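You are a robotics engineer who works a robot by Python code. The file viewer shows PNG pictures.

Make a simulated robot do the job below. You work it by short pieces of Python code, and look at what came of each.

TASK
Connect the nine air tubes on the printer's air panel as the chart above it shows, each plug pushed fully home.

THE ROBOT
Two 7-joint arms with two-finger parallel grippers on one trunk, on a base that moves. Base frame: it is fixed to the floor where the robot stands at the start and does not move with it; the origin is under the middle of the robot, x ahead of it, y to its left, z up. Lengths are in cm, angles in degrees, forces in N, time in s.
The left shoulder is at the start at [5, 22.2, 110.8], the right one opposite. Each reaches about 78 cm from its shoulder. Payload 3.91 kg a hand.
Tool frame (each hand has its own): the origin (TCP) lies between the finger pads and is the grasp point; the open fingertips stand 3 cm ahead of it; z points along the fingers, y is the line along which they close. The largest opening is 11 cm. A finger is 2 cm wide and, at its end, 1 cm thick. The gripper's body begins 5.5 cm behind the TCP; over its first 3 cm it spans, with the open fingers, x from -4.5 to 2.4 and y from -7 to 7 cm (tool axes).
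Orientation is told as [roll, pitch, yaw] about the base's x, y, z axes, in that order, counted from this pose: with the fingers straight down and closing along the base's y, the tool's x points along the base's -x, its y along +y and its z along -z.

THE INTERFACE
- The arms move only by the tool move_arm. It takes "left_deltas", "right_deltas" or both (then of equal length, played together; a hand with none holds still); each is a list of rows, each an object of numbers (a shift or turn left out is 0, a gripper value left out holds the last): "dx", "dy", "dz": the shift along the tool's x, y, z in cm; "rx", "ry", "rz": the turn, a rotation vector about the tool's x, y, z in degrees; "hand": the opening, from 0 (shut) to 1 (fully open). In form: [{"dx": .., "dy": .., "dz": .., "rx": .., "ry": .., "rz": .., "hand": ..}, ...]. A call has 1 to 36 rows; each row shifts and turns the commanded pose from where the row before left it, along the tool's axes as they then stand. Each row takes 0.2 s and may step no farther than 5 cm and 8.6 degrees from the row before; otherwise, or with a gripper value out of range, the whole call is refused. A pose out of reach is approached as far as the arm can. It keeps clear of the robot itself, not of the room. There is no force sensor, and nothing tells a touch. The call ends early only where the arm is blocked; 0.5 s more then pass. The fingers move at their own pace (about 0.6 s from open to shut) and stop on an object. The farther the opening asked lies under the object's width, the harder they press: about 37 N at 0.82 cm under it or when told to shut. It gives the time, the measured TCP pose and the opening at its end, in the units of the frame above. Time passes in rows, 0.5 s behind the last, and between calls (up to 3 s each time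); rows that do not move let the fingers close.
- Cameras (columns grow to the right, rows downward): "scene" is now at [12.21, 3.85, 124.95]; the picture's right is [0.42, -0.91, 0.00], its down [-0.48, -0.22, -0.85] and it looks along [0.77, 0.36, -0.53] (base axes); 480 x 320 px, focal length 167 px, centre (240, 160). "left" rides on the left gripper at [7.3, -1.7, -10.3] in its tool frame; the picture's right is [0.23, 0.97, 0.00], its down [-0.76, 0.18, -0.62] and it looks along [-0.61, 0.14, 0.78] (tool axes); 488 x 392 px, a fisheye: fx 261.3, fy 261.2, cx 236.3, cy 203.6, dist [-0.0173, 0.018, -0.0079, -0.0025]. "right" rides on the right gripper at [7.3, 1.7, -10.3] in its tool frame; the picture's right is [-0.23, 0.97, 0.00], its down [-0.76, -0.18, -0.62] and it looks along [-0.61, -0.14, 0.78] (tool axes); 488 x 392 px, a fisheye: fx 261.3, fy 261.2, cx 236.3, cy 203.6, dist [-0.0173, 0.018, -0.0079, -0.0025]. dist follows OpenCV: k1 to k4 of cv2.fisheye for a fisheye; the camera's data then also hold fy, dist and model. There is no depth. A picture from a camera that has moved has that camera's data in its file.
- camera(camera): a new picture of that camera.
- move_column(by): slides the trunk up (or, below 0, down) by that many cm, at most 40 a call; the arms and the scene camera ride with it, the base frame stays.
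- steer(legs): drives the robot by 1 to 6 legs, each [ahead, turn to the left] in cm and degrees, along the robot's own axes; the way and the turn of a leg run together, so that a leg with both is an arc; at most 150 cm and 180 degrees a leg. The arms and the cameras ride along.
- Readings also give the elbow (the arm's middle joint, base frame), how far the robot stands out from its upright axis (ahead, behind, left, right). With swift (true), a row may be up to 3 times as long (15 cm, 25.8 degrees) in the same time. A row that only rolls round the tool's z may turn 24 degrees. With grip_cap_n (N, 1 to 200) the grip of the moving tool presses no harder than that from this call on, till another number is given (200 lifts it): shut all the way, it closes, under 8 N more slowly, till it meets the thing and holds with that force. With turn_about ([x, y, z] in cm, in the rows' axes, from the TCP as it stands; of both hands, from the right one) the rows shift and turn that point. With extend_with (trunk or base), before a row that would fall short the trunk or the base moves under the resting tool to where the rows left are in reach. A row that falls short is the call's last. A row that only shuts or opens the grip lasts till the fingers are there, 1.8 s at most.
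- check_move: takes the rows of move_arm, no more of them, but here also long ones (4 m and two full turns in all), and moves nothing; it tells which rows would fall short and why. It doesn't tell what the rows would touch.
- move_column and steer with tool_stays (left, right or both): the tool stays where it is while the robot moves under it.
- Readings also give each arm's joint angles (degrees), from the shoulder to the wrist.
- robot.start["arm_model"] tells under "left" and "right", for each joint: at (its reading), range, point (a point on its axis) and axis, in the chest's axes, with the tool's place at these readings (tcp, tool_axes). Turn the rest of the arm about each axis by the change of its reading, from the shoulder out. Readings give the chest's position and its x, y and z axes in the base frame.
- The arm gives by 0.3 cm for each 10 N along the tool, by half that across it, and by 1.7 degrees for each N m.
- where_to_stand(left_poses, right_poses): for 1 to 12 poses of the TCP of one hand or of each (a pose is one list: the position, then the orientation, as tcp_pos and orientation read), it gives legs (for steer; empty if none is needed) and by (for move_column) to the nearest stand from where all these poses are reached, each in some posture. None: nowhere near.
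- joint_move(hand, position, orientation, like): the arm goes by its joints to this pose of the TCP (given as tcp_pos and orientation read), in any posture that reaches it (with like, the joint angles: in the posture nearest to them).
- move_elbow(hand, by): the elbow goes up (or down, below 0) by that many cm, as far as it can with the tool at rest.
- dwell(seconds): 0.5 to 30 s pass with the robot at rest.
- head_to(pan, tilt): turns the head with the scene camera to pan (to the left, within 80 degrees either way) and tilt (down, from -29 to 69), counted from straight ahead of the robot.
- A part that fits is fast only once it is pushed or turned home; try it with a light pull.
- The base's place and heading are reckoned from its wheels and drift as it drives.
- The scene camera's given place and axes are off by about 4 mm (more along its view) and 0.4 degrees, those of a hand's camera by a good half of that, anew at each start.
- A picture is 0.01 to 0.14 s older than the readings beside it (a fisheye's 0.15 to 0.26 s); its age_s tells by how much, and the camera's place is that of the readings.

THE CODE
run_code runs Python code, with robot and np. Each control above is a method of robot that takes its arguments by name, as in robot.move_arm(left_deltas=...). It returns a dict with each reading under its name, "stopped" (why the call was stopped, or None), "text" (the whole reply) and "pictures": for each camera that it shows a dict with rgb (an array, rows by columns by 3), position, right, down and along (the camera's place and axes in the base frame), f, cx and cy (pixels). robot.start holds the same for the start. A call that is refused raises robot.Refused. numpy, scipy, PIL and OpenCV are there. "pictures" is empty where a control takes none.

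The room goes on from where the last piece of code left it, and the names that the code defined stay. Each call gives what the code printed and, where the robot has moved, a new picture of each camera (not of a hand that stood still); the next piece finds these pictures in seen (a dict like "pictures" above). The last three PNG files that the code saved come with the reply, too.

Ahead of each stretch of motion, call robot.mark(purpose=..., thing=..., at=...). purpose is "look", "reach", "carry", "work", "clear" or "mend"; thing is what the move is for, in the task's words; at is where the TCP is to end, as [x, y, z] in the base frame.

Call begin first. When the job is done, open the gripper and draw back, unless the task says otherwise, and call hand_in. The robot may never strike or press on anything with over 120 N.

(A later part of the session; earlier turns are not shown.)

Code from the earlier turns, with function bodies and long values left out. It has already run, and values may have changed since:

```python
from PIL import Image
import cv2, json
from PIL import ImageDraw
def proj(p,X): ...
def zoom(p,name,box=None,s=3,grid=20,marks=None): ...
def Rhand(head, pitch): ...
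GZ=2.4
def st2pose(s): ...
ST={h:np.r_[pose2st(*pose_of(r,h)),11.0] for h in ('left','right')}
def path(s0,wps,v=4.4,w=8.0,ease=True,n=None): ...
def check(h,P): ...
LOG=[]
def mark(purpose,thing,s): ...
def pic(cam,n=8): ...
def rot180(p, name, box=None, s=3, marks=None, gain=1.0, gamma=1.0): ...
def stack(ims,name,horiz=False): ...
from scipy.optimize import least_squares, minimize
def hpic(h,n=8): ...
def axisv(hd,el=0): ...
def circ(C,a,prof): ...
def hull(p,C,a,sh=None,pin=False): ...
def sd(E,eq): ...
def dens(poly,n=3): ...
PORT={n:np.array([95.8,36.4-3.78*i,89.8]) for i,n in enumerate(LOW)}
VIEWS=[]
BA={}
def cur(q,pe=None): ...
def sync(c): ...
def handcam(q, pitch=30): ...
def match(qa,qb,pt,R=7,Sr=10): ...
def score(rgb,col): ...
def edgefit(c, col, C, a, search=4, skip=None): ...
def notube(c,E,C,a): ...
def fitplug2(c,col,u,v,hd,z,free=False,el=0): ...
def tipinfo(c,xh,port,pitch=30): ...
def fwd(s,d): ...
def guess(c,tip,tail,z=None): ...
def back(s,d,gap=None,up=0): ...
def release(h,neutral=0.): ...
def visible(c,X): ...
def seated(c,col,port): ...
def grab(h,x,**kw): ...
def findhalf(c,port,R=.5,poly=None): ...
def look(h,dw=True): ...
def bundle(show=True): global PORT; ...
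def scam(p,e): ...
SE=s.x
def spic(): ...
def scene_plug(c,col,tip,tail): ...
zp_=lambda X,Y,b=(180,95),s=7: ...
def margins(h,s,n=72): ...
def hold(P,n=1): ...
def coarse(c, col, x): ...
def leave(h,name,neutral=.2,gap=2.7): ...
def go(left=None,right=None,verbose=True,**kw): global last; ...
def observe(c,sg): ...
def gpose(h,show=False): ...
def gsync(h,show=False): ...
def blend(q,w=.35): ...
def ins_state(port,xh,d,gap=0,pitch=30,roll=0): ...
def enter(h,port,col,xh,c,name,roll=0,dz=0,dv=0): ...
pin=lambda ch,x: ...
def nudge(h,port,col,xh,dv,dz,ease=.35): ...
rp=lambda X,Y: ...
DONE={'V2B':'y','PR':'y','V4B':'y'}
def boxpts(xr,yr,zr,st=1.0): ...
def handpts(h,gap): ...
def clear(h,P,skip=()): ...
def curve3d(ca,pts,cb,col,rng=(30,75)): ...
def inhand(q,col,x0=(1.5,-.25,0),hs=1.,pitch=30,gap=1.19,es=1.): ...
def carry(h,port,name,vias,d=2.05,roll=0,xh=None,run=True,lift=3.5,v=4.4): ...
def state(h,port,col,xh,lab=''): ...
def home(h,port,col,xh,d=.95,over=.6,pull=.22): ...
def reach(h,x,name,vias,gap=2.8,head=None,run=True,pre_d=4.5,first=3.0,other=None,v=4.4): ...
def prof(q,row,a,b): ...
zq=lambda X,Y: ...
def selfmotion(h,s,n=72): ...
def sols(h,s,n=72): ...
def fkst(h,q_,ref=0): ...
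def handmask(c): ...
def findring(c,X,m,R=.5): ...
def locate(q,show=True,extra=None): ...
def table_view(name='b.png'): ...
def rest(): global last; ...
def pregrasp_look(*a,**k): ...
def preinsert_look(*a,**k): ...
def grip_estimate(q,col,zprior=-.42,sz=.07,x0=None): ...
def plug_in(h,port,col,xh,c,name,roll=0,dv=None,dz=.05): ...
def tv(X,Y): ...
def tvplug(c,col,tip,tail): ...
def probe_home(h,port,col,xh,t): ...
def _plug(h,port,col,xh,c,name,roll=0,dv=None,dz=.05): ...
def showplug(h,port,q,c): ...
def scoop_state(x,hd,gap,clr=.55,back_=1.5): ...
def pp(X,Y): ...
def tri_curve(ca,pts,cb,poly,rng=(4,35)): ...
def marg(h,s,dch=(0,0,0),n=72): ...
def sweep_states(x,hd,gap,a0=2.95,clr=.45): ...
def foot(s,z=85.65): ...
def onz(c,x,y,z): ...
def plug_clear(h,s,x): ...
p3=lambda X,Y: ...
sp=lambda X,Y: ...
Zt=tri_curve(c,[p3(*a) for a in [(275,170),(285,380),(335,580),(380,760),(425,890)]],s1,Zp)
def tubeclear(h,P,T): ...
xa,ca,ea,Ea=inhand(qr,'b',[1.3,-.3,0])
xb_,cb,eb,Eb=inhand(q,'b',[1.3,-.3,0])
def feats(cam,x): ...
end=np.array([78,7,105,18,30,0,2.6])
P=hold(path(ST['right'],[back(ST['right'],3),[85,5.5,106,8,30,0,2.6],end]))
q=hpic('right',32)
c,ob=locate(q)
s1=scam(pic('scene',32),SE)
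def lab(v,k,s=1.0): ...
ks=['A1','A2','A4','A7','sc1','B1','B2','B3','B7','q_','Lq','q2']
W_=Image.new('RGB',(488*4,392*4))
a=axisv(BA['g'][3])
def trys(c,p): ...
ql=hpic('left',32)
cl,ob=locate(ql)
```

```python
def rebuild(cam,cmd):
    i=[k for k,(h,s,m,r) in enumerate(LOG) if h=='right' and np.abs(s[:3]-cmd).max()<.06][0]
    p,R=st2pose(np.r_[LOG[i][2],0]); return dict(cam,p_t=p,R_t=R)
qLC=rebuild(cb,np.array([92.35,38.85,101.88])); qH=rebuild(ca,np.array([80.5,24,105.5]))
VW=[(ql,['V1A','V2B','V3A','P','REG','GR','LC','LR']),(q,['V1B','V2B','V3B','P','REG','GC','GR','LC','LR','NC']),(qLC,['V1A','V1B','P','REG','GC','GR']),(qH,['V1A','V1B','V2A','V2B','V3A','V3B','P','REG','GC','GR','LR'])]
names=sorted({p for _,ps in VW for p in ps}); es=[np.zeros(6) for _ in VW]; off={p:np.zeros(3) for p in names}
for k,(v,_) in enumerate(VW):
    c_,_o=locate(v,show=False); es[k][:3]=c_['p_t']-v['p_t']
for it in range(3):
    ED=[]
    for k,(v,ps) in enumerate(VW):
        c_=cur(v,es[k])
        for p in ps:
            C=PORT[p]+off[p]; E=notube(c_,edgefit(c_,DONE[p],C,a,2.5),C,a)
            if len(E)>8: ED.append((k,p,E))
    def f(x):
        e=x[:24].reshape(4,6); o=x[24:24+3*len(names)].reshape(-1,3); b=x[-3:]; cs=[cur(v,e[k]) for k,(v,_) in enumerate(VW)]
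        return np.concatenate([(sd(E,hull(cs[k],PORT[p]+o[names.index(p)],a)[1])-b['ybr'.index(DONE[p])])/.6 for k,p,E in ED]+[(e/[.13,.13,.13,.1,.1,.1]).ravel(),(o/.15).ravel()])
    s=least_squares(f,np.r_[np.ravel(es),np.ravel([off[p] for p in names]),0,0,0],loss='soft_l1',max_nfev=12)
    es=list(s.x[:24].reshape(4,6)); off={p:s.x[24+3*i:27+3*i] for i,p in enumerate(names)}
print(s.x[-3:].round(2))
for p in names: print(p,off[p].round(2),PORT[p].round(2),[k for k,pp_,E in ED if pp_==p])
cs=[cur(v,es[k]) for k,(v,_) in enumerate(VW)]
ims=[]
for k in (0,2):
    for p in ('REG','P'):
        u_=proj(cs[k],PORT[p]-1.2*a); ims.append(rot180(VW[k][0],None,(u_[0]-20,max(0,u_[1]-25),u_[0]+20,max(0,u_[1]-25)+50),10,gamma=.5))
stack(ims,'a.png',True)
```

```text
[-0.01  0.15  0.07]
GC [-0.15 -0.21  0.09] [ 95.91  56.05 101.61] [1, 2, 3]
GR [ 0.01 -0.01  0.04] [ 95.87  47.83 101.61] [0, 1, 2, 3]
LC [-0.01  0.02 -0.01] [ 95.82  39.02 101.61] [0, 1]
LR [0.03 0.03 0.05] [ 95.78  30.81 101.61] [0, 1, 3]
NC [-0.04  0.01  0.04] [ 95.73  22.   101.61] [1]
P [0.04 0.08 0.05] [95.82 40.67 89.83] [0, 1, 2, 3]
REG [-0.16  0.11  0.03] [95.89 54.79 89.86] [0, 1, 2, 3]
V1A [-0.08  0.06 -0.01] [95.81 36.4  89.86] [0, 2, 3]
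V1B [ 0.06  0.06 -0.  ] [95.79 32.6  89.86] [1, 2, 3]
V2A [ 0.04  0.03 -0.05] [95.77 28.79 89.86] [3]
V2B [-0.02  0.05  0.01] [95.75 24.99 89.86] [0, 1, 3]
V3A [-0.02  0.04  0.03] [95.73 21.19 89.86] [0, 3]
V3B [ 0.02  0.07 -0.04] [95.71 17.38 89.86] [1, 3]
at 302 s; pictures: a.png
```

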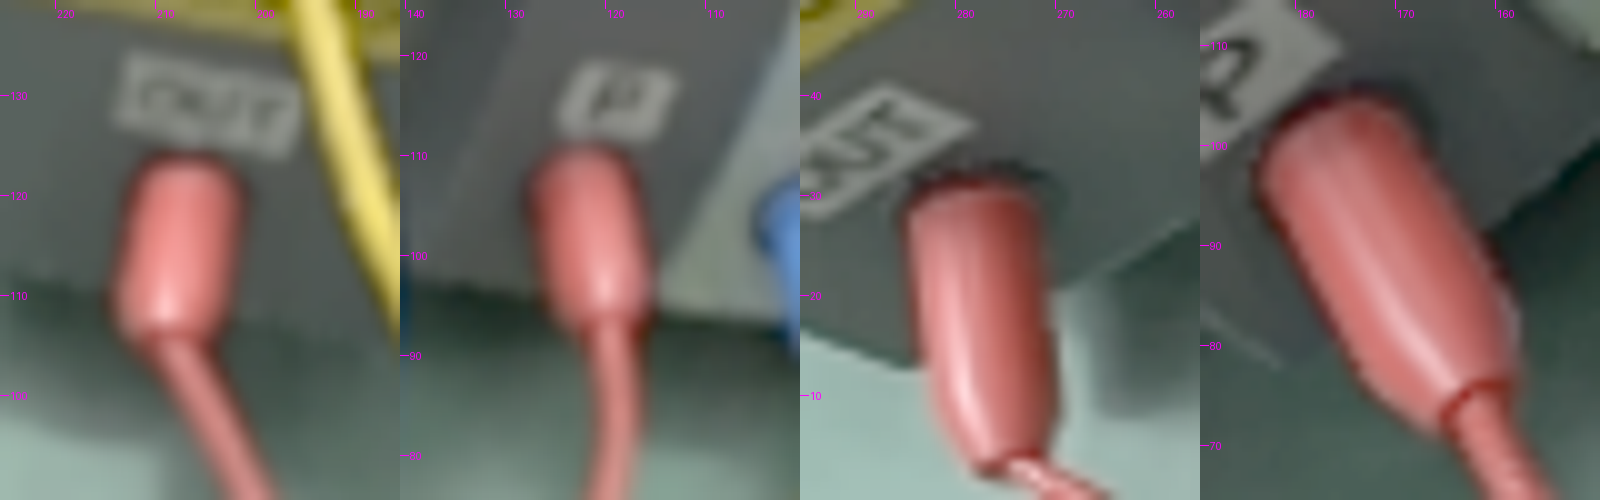

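```python
def warp(c_,p,du,v0=-2.0,v1=2.0,z0=.9,z1=3.2,st=.05):
    vv,zz=np.meshgrid(np.arange(v1,v0,-st),np.arange(z1,z0,-st)); X=PORT[p]+np.stack([du+0*vv,vv,zz],-1).reshape(-1,3)
    uv=proj(c_,X).astype(np.float32).reshape(*vv.shape,2); return cv2.remap(c_['rgb'].astype(np.float32),uv[...,0],uv[...,1],cv2.INTER_CUBIC)
def ncc(A,B):
    A=cv2.GaussianBlur(A.mean(2),(0,0),2); B=cv2.GaussianBlur(B.mean(2),(0,0),2); A=A-A.mean(); B=B-B.mean(); return (A*B).sum()/np.sqrt((A*A).sum()*(B*B).sum())
dus=np.arange(-.6,1.0,.02); rows=[]
for p,w_ in (('REG',2.0),('P',1.4),('V1A',1.2),('GR',1.5),('GC',1.5)):
    out=[]
    for i,j in ((0,2),(0,3),(0,1),(2,3),(1,2)):
        sc=[ncc(warp(cs[i],p,d,-w_,w_,1.15),warp(cs[j],p,d,-w_,w_,1.15)) for d in dus]; out.append(((i,j),round(dus[np.argmax(sc)],2),round(float(max(sc)),2)))
    print(p,out)
    rows.append(np.hstack([warp(c_,p,.15,-2.5,2.5,-1.5,3.5,.025) for c_ in cs]))
Image.fromarray((np.clip(np.vstack(rows)/255,0,1)**.6*255).astype(np.uint8)).save('a.png')
```

```text
REG [((0, 2), np.float64(-0.6), 0.55), ((0, 3), np.float64(-0.6), 0.51), ((0, 1), np.float64(-0.6), 0.44), ((2, 3), np.float64(0.06), 0.99), ((1, 2), np.float64(0.16), 0.92)]
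P [((0, 2), np.float64(0.04), 0.96), ((0, 3), np.float64(0.08), 0.98), ((0, 1), np.float64(0.02), 0.45), ((2, 3), np.float64(0.16), 0.99), ((1, 2), np.float64(0.04), 0.46)]
V1A [((0, 2), np.float64(0.12), 0.94), ((0, 3), np.float64(0.08), 0.71), ((0, 1), np.float64(0.08), 0.95), ((2, 3), np.float64(0.04), 0.67), ((1, 2), np.float64(0.12), 0.95)]
GR [((0, 2), np.float64(0.08), 0.88), ((0, 3), np.float64(0.16), 0.87), ((0, 1), np.float64(0.2), 0.76), ((2, 3), np.float64(0.4), 0.98), ((1, 2), np.float64(0.34), 0.89)]
GC [((0, 2), np.float64(-0.26), 0.15), ((0, 3), np.float64(-0.28), 0.2), ((0, 1), np.float64(-0.6), 0.26), ((2, 3), np.float64(-0.02), 0.97), ((1, 2), np.float64(0.54), 0.91)]
at 302 s; pictures: a.png
```

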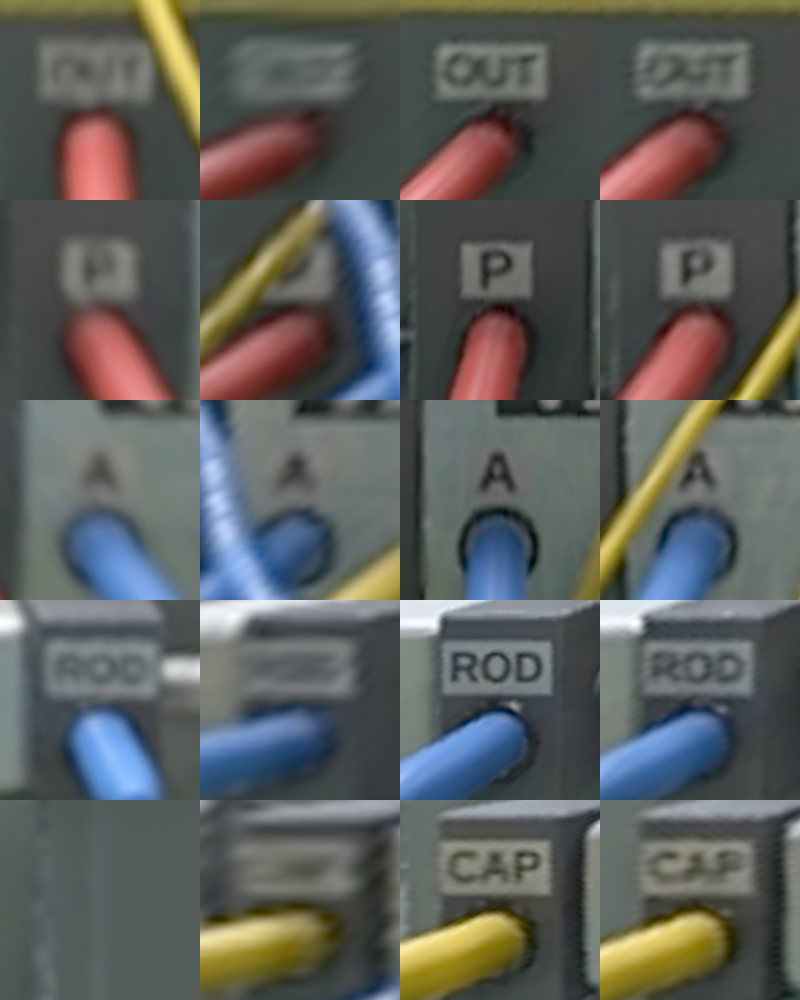

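```python
for p in ('REG','P'):
    EE=[]
    for k in (0,1,2,3):
        c_=cs[k]; C=PORT[p]+off[p]; E=edgefit(c_,'r',C,a,2.5); u0,u1=proj(c_,C),proj(c_,C-3.44*a); t=(E-u0)@(u1-u0)/((u1-u0)@(u1-u0))
        r_=sd(E,hull(c_,PORT[p]+[0,off[p][1],off[p][2]],a)[1]); pc=c_['f']/np.linalg.norm(C-c_['position'])
        print(p,k,'px/cm',round(pc,1),'shoulder',np.median(r_[t<-.02]).round(2),(t<-.02).sum(),'sides',np.median(r_[(t>.1)&(t<.65)]).round(2),'tail',np.median(r_[t>.8]).round(2))
        EE.append((k,E[t<.62]))
    s=least_squares(lambda o:np.concatenate([sd(E,hull(cs[k],PORT[p]+o[:3],a)[1])-o[3] for k,E in EE]),np.r_[off[p],0],loss='soft_l1',f_scale=.5); print(p,'front half',s.x.round(2))
# labels as the local reference
for p,w_ in (('REG',1.35),('P',1.2)):
    print(p,[((i,j),round(float(dus[np.argmax([ncc(warp(cs[i],p,d,-.6 if p=='REG' else -w_,2.0 if p=='REG' else w_,1.15),warp(cs[j],p,d,-.6 if p=='REG' else -w_,2.0 if p=='REG' else w_,1.15)) for d in dus])]),2)) for i,j in ((0,2),(0,3))])
```

```text
REG 0 px/cm 6.2 shoulder -0.37 8 sides 0.28 tail 0.67
REG 1 px/cm 4.2 shoulder -0.38 5 sides -0.08 tail -0.05
REG 2 px/cm 8.4 shoulder -0.85 9 sides 0.15 tail 0.37
REG 3 px/cm 5.6 shoulder -0.62 6 sides 0.12 tail 0.32
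REG front half [-0.15  0.12  0.04  0.08]
P 0 px/cm 5.8 shoulder 0.1 7 sides 0.3 tail 0.22
P 1 px/cm 5.0 shoulder -0.14 5 sides -0.1 tail -0.69
P 2 px/cm 10.3 shoulder 0.54 11 sides 0.11 tail -0.18
P 3 px/cm 6.6 shoulder 0.06 8 sides 0.0 tail -0.17
P front half [0.04 0.08 0.06 0.02]
REG [((0, 2), 0.06), ((0, 3), 0.06)]
P [((0, 2), 0.06), ((0, 3), 0.08)]
at 302 s; pictures: none, as the robot has not moved
```

```python
ql=hpic('left',16); cl,_=locate(ql,show=False)
s1=scam(pic('scene',16),SE); sp=lambda X,Y:(115+X/6.5-.5,75+Y/6.5-.5)
Zp=[sp(*a_) for a_ in [(97,262),(98,310),(140,400),(200,465),(260,520),(310,560),(360,565)]]
c1_=cur(q,es[1]); Zt2=tri_curve(c1_,[(488-X/5-.5,235-Y/5-.5) for X,Y in [(80,220),(58,265),(50,330),(58,420),(85,500),(115,565)]],s1,Zp,rng=(35,75))
TZ=np.vstack([np.linspace(Zt2[i],Zt2[i+1],4) for i in range(len(Zt2)-1)]+[Zt])
for ro in (-25,-35,-45,-55):
    for pi in (30,38):
        s=ins_state('REG',[1.6,-.38,0],-.1,gap=2.6,pitch=pi,roll=ro)
        print(ro,pi,clear('left',[s],skip=('REG',)),tubeclear('left',[s,back(s,3)],TZ),marg('left',s))
```

```text
[ 92.4  56.  101.7] 0.06
[ 90.3  55.5 100.7] 0.04
[88.2 54.4 99. ] 0.01
[86.  52.6 96.6] 0.02
[84.6 50.6 94.2] 0.02
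[83.7 48.9 92.3] 0.05
-25 30 {'body': (-0.6, 'GC'), 'wrist': (4.1, 'GC'), 'cam': (9.4, 'GC'), 'fing': (0.1, 'reg')} [0.4 0.5] (63, [55.0, 52.0, -57.0, 65.0, 91.0, -52.0, 6.0])
-25 38 {'body': (0.2, 'GC'), 'wrist': (5.0, 'GC'), 'cam': (7.7, 'table'), 'fing': (0.1, 'reg')} [0.1 0.8] (71, [47.0, 54.0, -52.0, 73.0, 85.0, -42.0, 11.0])
-35 30 {'body': (-0.6, 'GC'), 'wrist': (5.1, 'GC'), 'cam': (9.1, 'table'), 'fing': (0.1, 'reg')} [0.5 1.2] (56, [47.0, 47.0, -41.0, 58.0, 95.0, -58.0, -3.0])
-35 38 {'body': (-0.4, 'GC'), 'wrist': (6.0, 'GC'), 'cam': (7.4, 'table'), 'fing': (0.1, 'reg')} [0.1 1.4] (65, [39.0, 49.0, -35.0, 67.0, 91.0, -49.0, 1.0])
-45 30 {'body': (0.2, 'GC'), 'wrist': (6.6, 'GC'), 'cam': (8.5, 'table'), 'fing': (0.1, 'reg')} [0.3 2.2] (47, [43.0, 40.0, -22.0, 49.0, 93.0, -68.0, -10.0])
-45 38 {'body': (0.2, 'GC'), 'wrist': (7.2, 'GC'), 'cam': (7.0, 'table'), 'fing': (0.1, 'reg')} [0.1 2.3] (58, [35.0, 43.0, -21.0, 60.0, 95.0, -56.0, -6.0])
-55 30 {'body': (1.5, 'cyl'), 'wrist': (8.2, 'GC'), 'cam': (7.7, 'table'), 'fing': (0.1, 'reg')} [1.6 3.8] (35, [45.0, 32.0, -3.0, 37.0, 84.0, -78.0, -17.0])
-55 38 {'body': (1.9, 'GC'), 'wrist': (7.7, 'table'), 'cam': (6.5, 'table'), 'fing': (0.1, 'reg')} [1.3 3.7] (49, [35.0, 36.0, -10.0, 51.0, 96.0, -64.0, -12.0])
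at 302 s; pictures: none, as the robot has not moved
```

```python
gsync('left'); RO=-60; PI=34
def reg_state(d=0,gap=2.6,xh=(1.6,-.35,0)): return ins_state('REG',xh,d,gap=gap,pitch=PI,roll=RO)+np.array([0,.08,.02,0,0,0,0])
sg=reg_state(.15); pre=back(sg,2.6)
P=hold(path(ST['left'],[[84,62,98.5,0,33,-42,2.6],pre])); PP=np.vstack([P,sg,reg_state(-.1)])
print(len(P),check('left',PP),clear('left',PP,skip=('REG',)),tubeclear('left',PP,TZ),marg('left',sg))
cl_=clear('left',P)
assert check('left',PP).startswith('every') and min(z[0] for z in cl_.values())>.6
mark('mend','red tube plug in REGULATOR OUT',sg); go(left=P); rest()
ql=hpic('left',32); cl,ob=locate(ql); print(seated(cl,'r','REG'),seated(cl,'r','P'))
u_=proj(cl,PORT['REG']); Rpre=ql
stack([rot180(ql,None,(40,20,400,260),2.5,gamma=.65),rot180(ql,None,(u_[0]-30,u_[1]-45,u_[0]+30,u_[1]+30),10,gamma=.5,marks=np.vstack([dens(hull(cl,PORT['REG'],a)[0])[::2],proj(cl,circ(PORT['REG'],a,[(0,1)]))]))],'a.png',True)
```

```text
11 every row is in reach {'body': (1.9, 'table'), 'wrist': (7.0, 'table'), 'cam': (6.8, 'table'), 'fing': (0.1, 'reg')} [21.8 20.7 19.4 17.7 15.7 13.7 10.9  7.7  5.3  4.4  4.4  2.2  2.1] (38, [41.0, 32.0, -1.0, 40.0, 90.0, -75.0, -16.0])
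left cmd [ 92.7   57.06  91.14  -0.3   34.   -60.     2.6 ] meas-cmd [-0.03 -0.08 -0.05  0.19 -0.08  0.  ] gap 2.62 q [58.3, 53.0, -77.2, 43.2, 160.9, -57.6, -29.8] elbow [ 55.  66. 111.] chest z 120.87 t 304.8
pose corr [-0.09 -0.03 -0.03  0.    0.   -0.02] {'P': (0.54, 0.31, [0.3, -0.4]), 'GR': (0.69, 0.25, [0.2, -0.0]), 'LC': (0.58, 0.27, [-0.5, 0.0])}
(-0.02, 1.55, 58) (0.1, 1.79, 48)
at 305 s; pictures: scene, left, a.png
```

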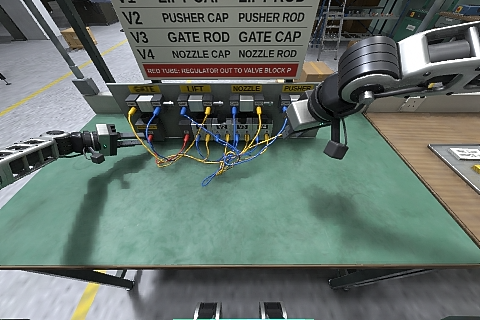

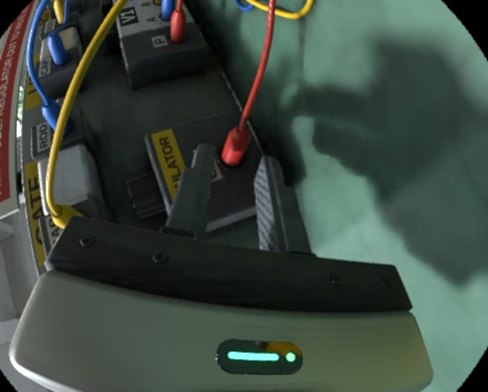

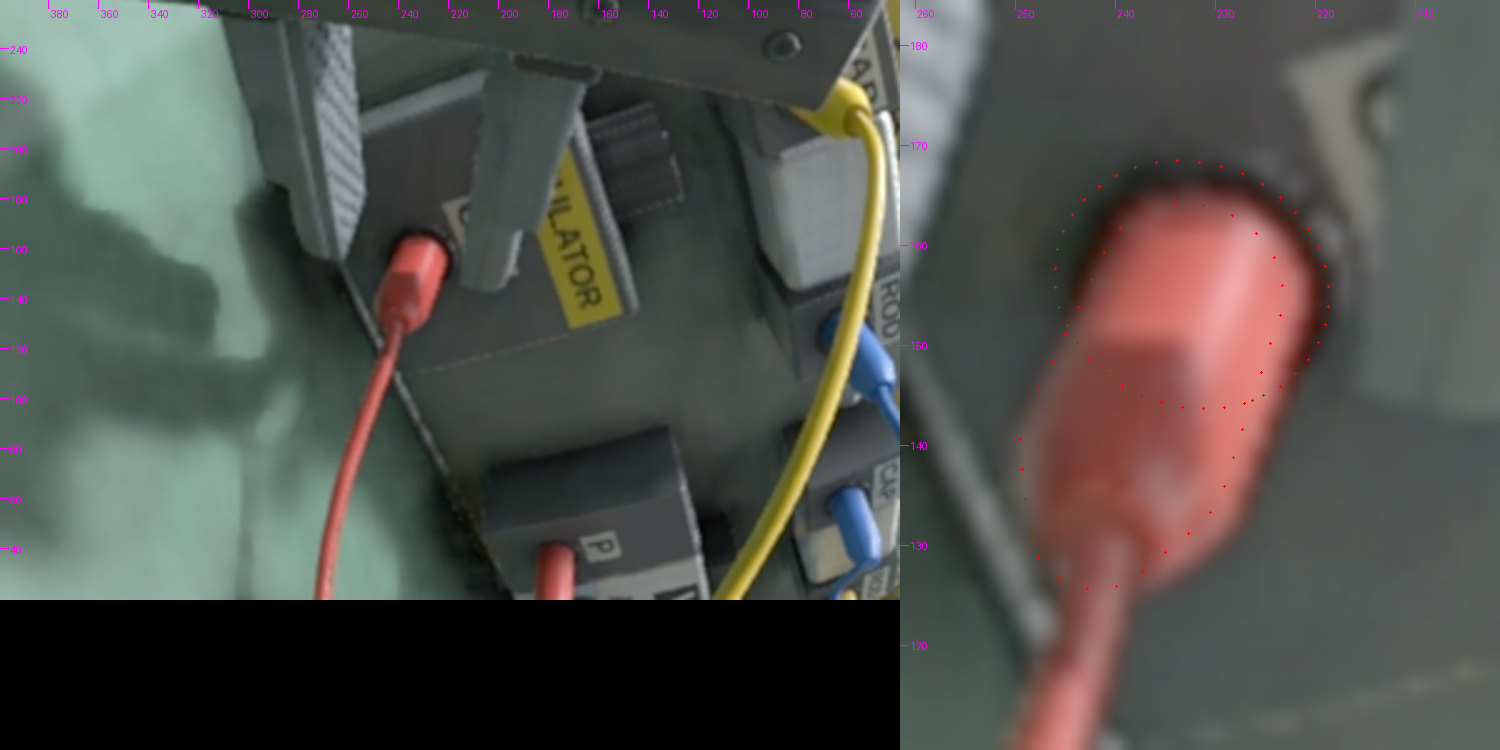

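```python
def plugsync(qq,c0):
    e=np.r_[c0['p_t']-qq['p_t'],0,0,0]; e0=e.copy()
    for sr in (4,2.5):
        c_=cur(qq,e); E=notube(c_,edgefit(c_,'r',PORT['REG'],a,sr),PORT['REG'],a)
        s=least_squares(lambda x:np.r_[sd(E,hull(cur(qq,np.r_[x[:3],0,0,0]),PORT['REG'],a)[1])-x[3],(x[:3]-e0[:3])/.1],np.r_[e[:3],0],loss='soft_l1'); e[:3]=s.x[:3]
    print('shift',(e-e0)[:3].round(2),'bleed',s.x[3].round(2)); return cur(qq,e)
cl=plugsync(ql,cl); sync(cl)
sg=ins_state('REG',(1.7,-.33,0),0,gap=2.6,pitch=PI,roll=RO)
P=hold(path(ST['left'],[sg],v=1.8)); print(check('left',P))
mark('work','red tube plug into REGULATOR OUT',sg); go(left=P); rest()
Rb=hpic('left',32); cb_,ob=locate(Rb); cb_=plugsync(Rb,cb_)
G_=cb_['p_t']+GZ*cb_['R_t'][:,2]; Rl=cb_['R_t']@Rhand(0,PI).T; print('plug in hand frame',(Rl.T@(PORT['REG']-G_)).round(2))
rot180(Rb,'a.png',(190,115,285,215),10,gamma=.55,marks=dens(hull(cb_,PORT['REG'],a)[0]))
```

```text
shift [ 0.02  0.08 -0.07] bleed 0.5
every row is in reach
left cmd [ 94.19  55.09  90.03  -0.3   34.   -60.     2.6 ] meas-cmd [ 0.06 -0.04 -0.08  0.19 -0.08  0.  ] gap 2.62 q [54.6, 46.7, -66.2, 37.7, 150.9, -58.6, -27.8] elbow [ 57.  63. 109.] chest z 121.35 t 306.4
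pose corr [-0.01  0.02  0.04 -0.01 -0.   -0.  ] {'GR': (0.57, 0.35, [0.0, 0.1]), 'LR': (0.52, 0.3, [-0.3, -0.1])}
shift [ 0.02  0.02 -0.04] bleed 0.56
plug in hand frame [ 1.67 -0.06 -0.36]
at 307 s; pictures: scene, left, a.png
```

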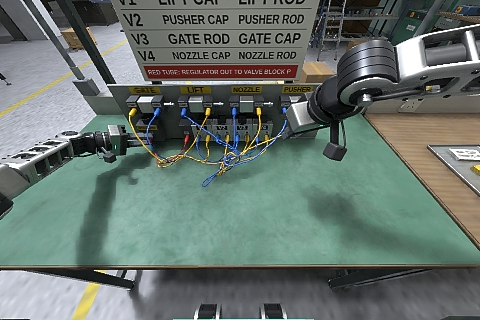

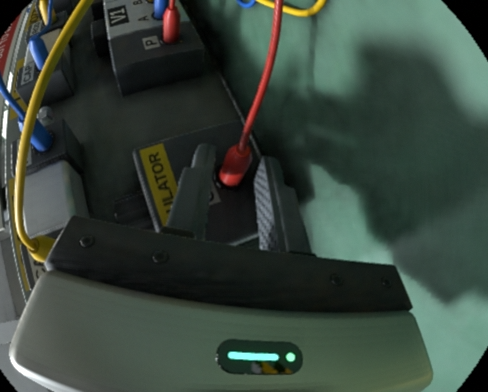

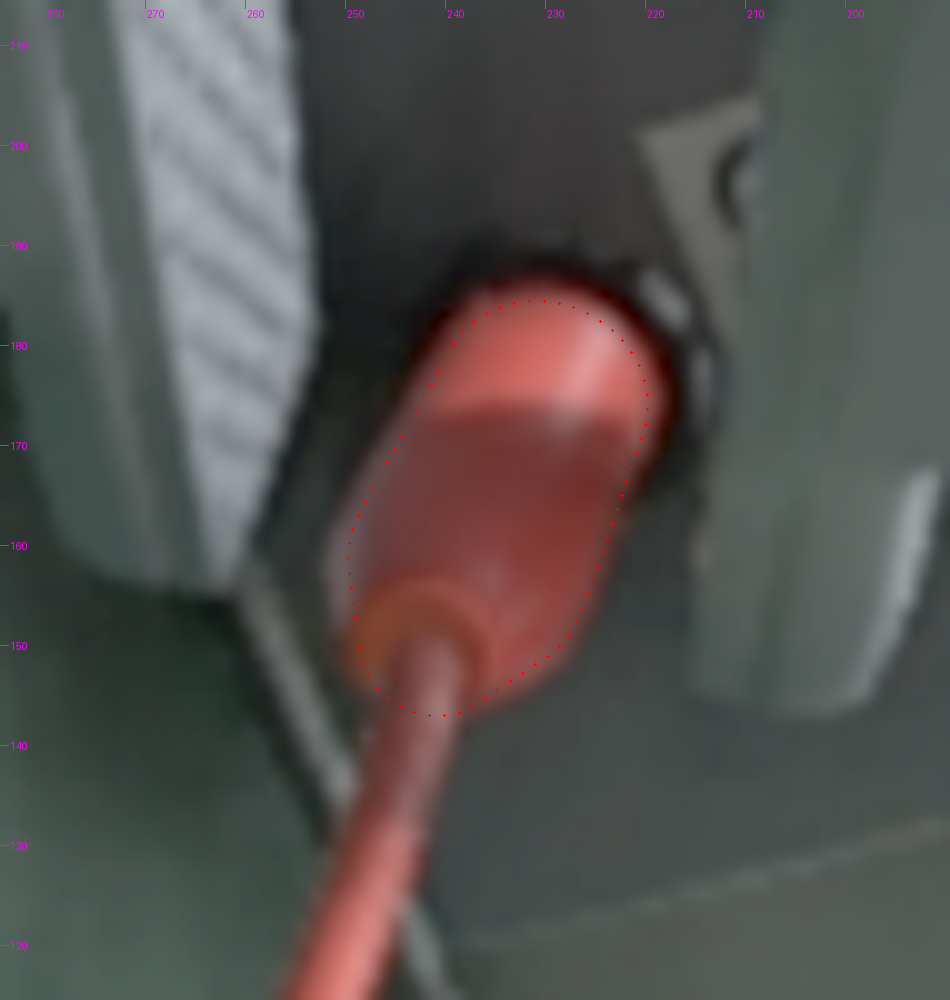

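```python
s0=ST['left'].copy(); s0[2]+=.04; sc_=s0.copy(); sc_[6]=0
P=np.array([sc_,fwd(sc_,.3),fwd(sc_,.65),fwd(sc_,.65),fwd(sc_,.65),sc_,fwd(sc_,-.28),fwd(sc_,-.28)]); print(check('left',P))
r=go(left=P)
go(left=[s0]); rest()
Ra=hpic('left',32)
def shift(A,B,box,col=None,mask=None):
    f=(lambda v:score(v['rgb'],col).astype(np.float32)) if col else (lambda v:v['rgb'].astype(np.float32).mean(2))
    x0,y0,x1,y1=box; T=cv2.GaussianBlur(f(A),(0,0),.8); I=cv2.GaussianBlur(f(B),(0,0),.8); M=np.eye(2,3,dtype=np.float32); M[:,2]=x0,y0
    cc,M=cv2.findTransformECC(T[y0:y1,x0:x1].copy(),I,M,cv2.MOTION_TRANSLATION,(3,100,1e-6),None,1); return (M[:,2]-[x0,y0]).round(2),round(cc,3)
print('plug',shift(Rb,Ra,(214,145,256,192),'r'),'OUT label',shift(Rb,Ra,(211,192,226,207)),'yellow label',shift(Rb,Ra,(135,140,170,200)),'P block',shift(Rb,Ra,(130,25,200,95)))
stack([rot180(v,None,(195,125,275,215),8,gamma=.55) for v in (Rb,Ra)],'a.png',True)
```

```text
every row is in reach
left cmd [ 93.91  55.09  90.07  -0.3   34.   -60.     0.  ] meas-cmd [ 0.42 -0.06  0.01 -0.2   0.73 -0.09] gap 1.2 q [51.4, 46.4, -57.7, 39.1, 143.9, -58.9, -25.6] elbow [ 56.  63. 108.] chest z 121.13 t 308.8
left cmd [ 94.19  55.09  90.07  -0.3   34.   -60.     2.6 ] meas-cmd [-0.    0.13 -0.01  0.03 -0.16 -0.13] gap 2.62 q [50.9, 45.6, -54.6, 38.2, 140.3, -60.5, -24.3] elbow [ 56.  63. 108.] chest z 121.13 t 309.6
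plug (array([ 0.29, -0.7 ]), 0.995) OUT label (array([ 0.37, -0.61]), 0.991) yellow label (array([ 0.87, -0.58]), 0.992) P block (array([0.76, 0.45]), 0.998)
at 310 s; pictures: scene, a.png
```

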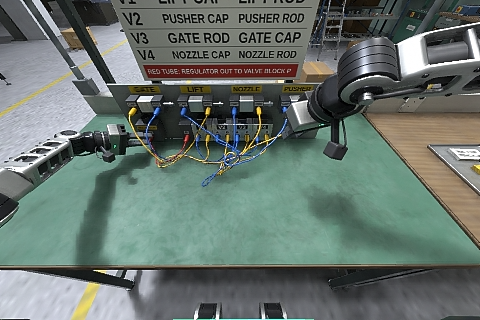

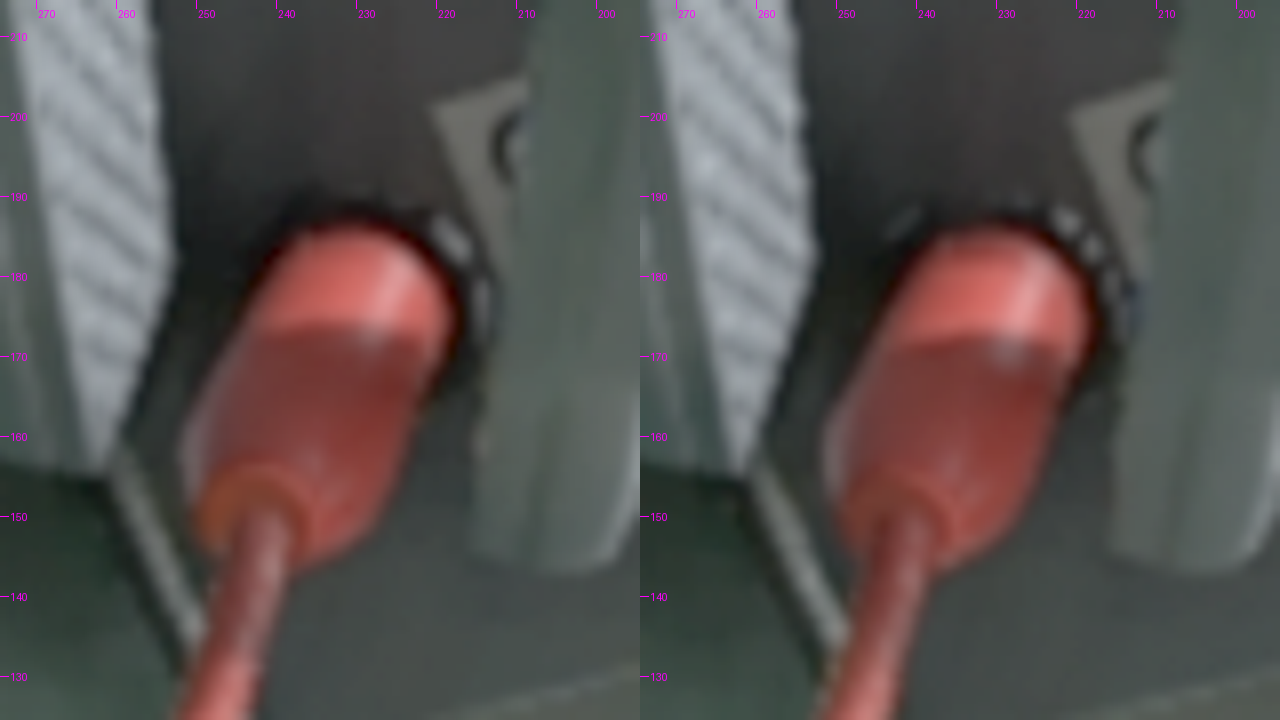

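```python
gsync('left')
endL=np.array([76,64,106,0,30,-10,9.0]); endR=np.array([72,-3,110,10,30,0,9.0])
w1=back(ST['left'],3.2)
PL=hold(path(ST['left'],[w1,[85,62,97.5,0,33,-45,3.5],endL])); PRt=hold(path(ST['right'],[endR],n=len(PL)-1))
print(check('left',PL),check('right',PRt),clear('left',PL[1:]),tubeclear('left',PL,TZ))
assert check('left',PL).startswith('every') and check('right',PRt).startswith('every')
mark('clear','air panel',endL); go(left=PL,right=PRt); rest()
s1=scam(pic('scene',32),SE); zoom(s1,'a.png',(110,55,340,200),6.4,grid=0)
ql=hpic('left',16); qr=hpic('right',16)
stack([rot180(ql,None,(0,20,300,230),2.8,gamma=.7),rot180(qr,None,(170,40,470,230),2.8,gamma=.7)],'b.png',True)
```

```text
every row is in reach every row is in reach {'body': (5.5, 'table'), 'wrist': (10.7, 'table'), 'cam': (10.2, 'table'), 'fing': (4.5, 'reg')} [ 4.2  7.6 10.7 13.5 16.  18.1 19.9 20.9 21.2 21.2]
left cmd [ 76.  64. 106.   0.  30. -10.   9.] meas-cmd [ 0.07  0.16  0.03  0.28  0.02 -0.17] gap 8.99 q [48.8, 98.7, -46.7, 110.5, 97.7, -58.6, 16.9] elbow [ 37.  72. 124.] chest z 120.92 t 312.5
right cmd [ 72.  -3. 110.  10.  30.   0.   9.] meas-cmd [ 0.    0.08 -0.04 -0.15  0.    0.09] gap 9.05 q [132.9, 72.3, -117.0, 137.8, -95.7, 72.8, -123.9] elbow [ 46. -29. 128.] chest z 120.92 t 312.5
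at 313 s; pictures: scene, right, left, a.png, b.png
```

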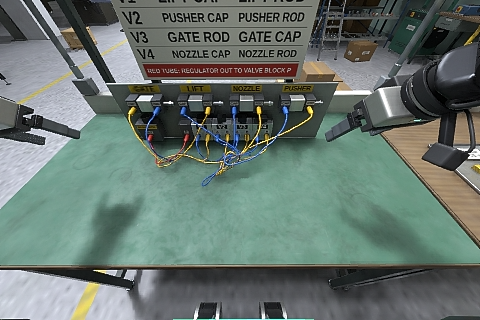

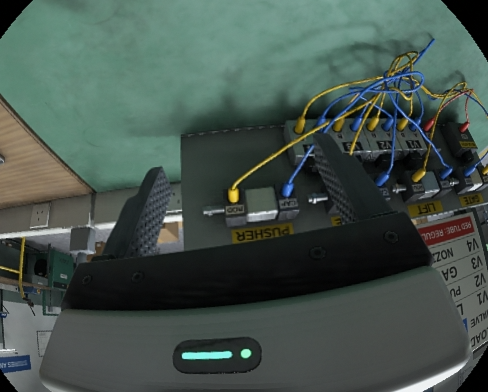

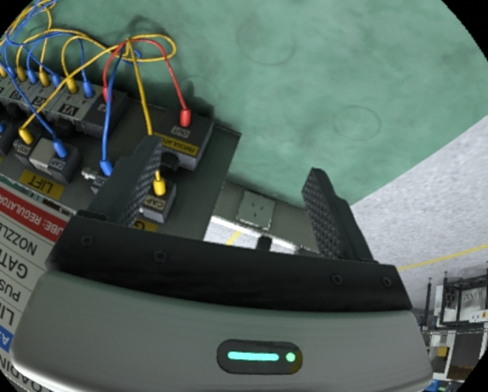

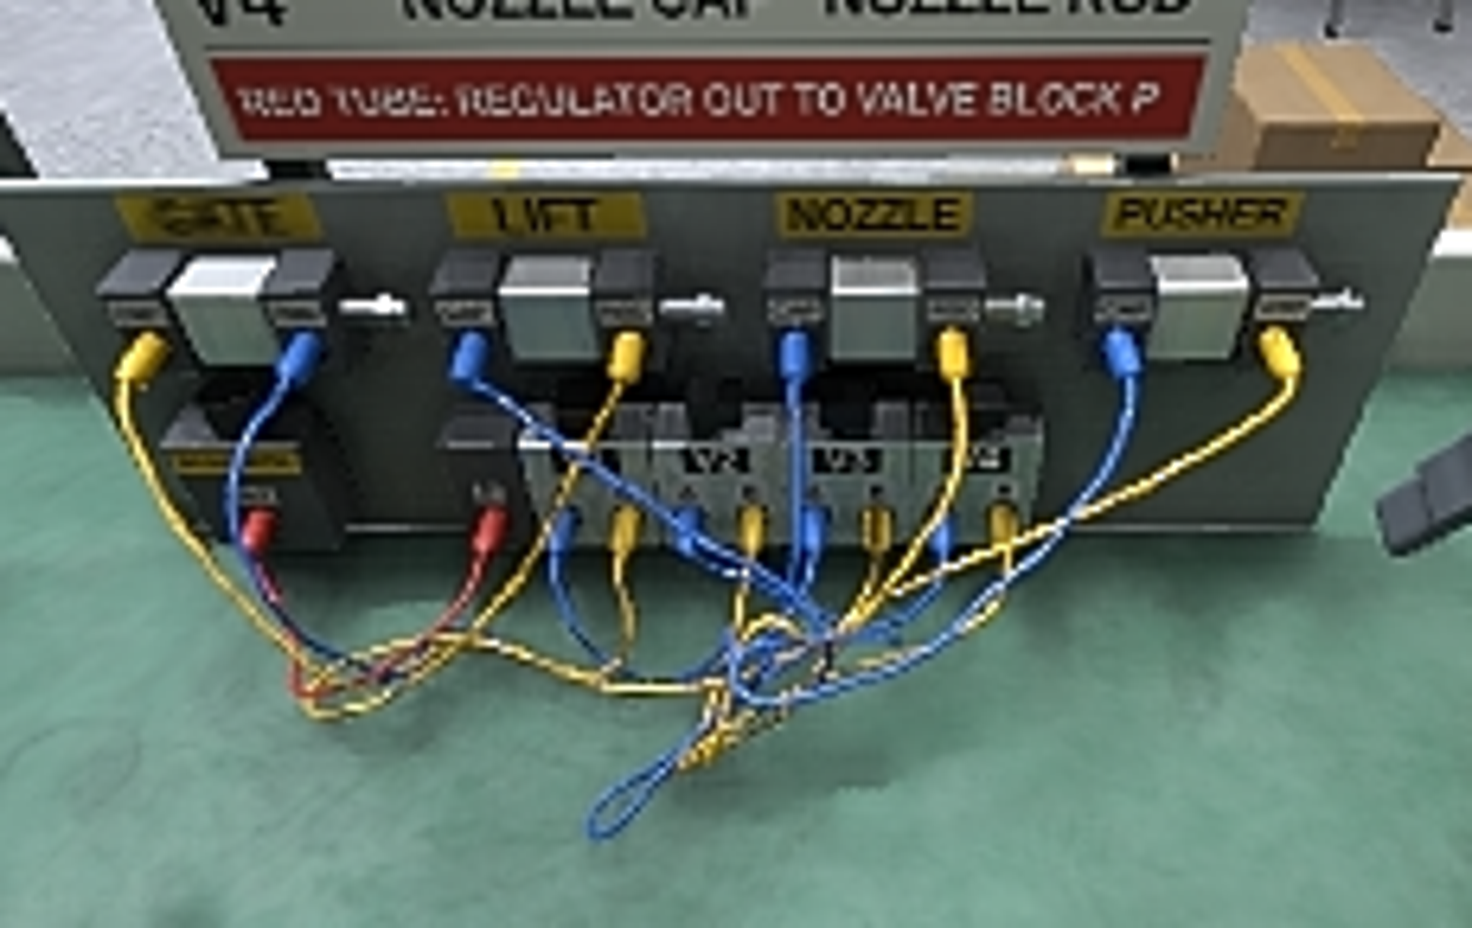

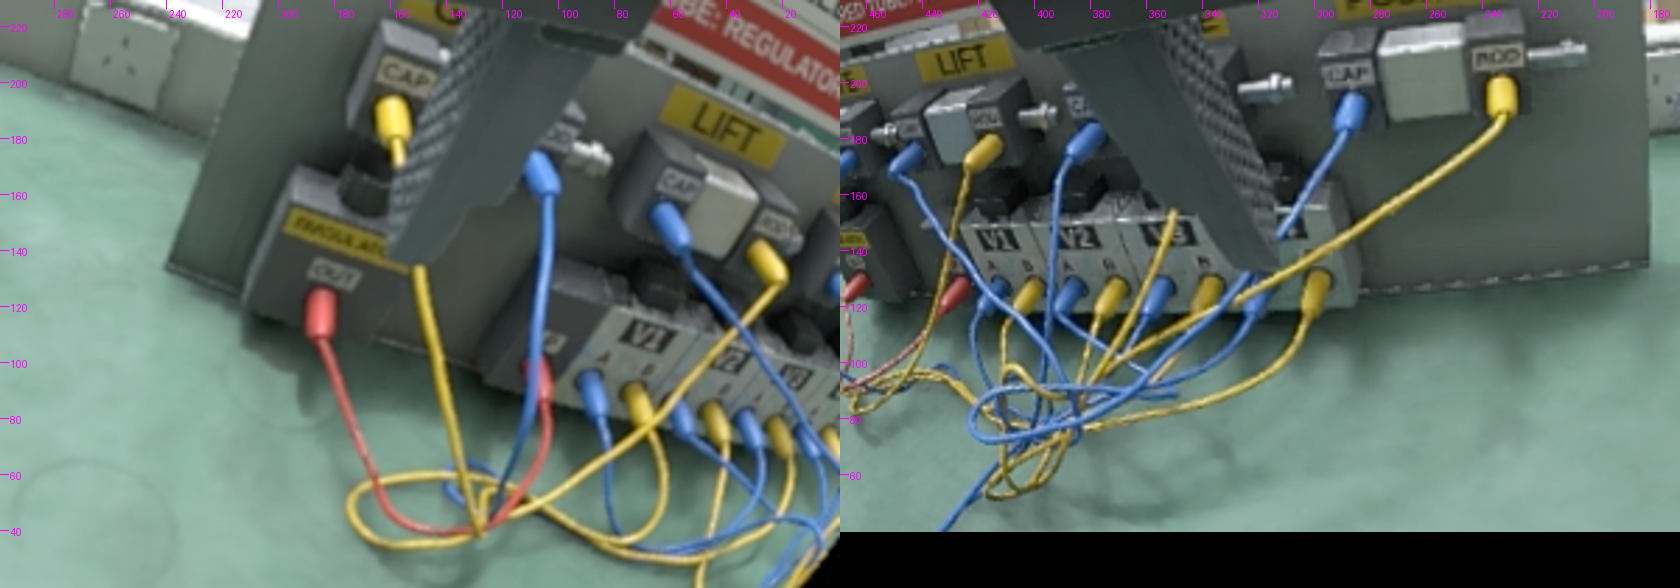

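Request:
hand_in()

```text
Handed in.
```

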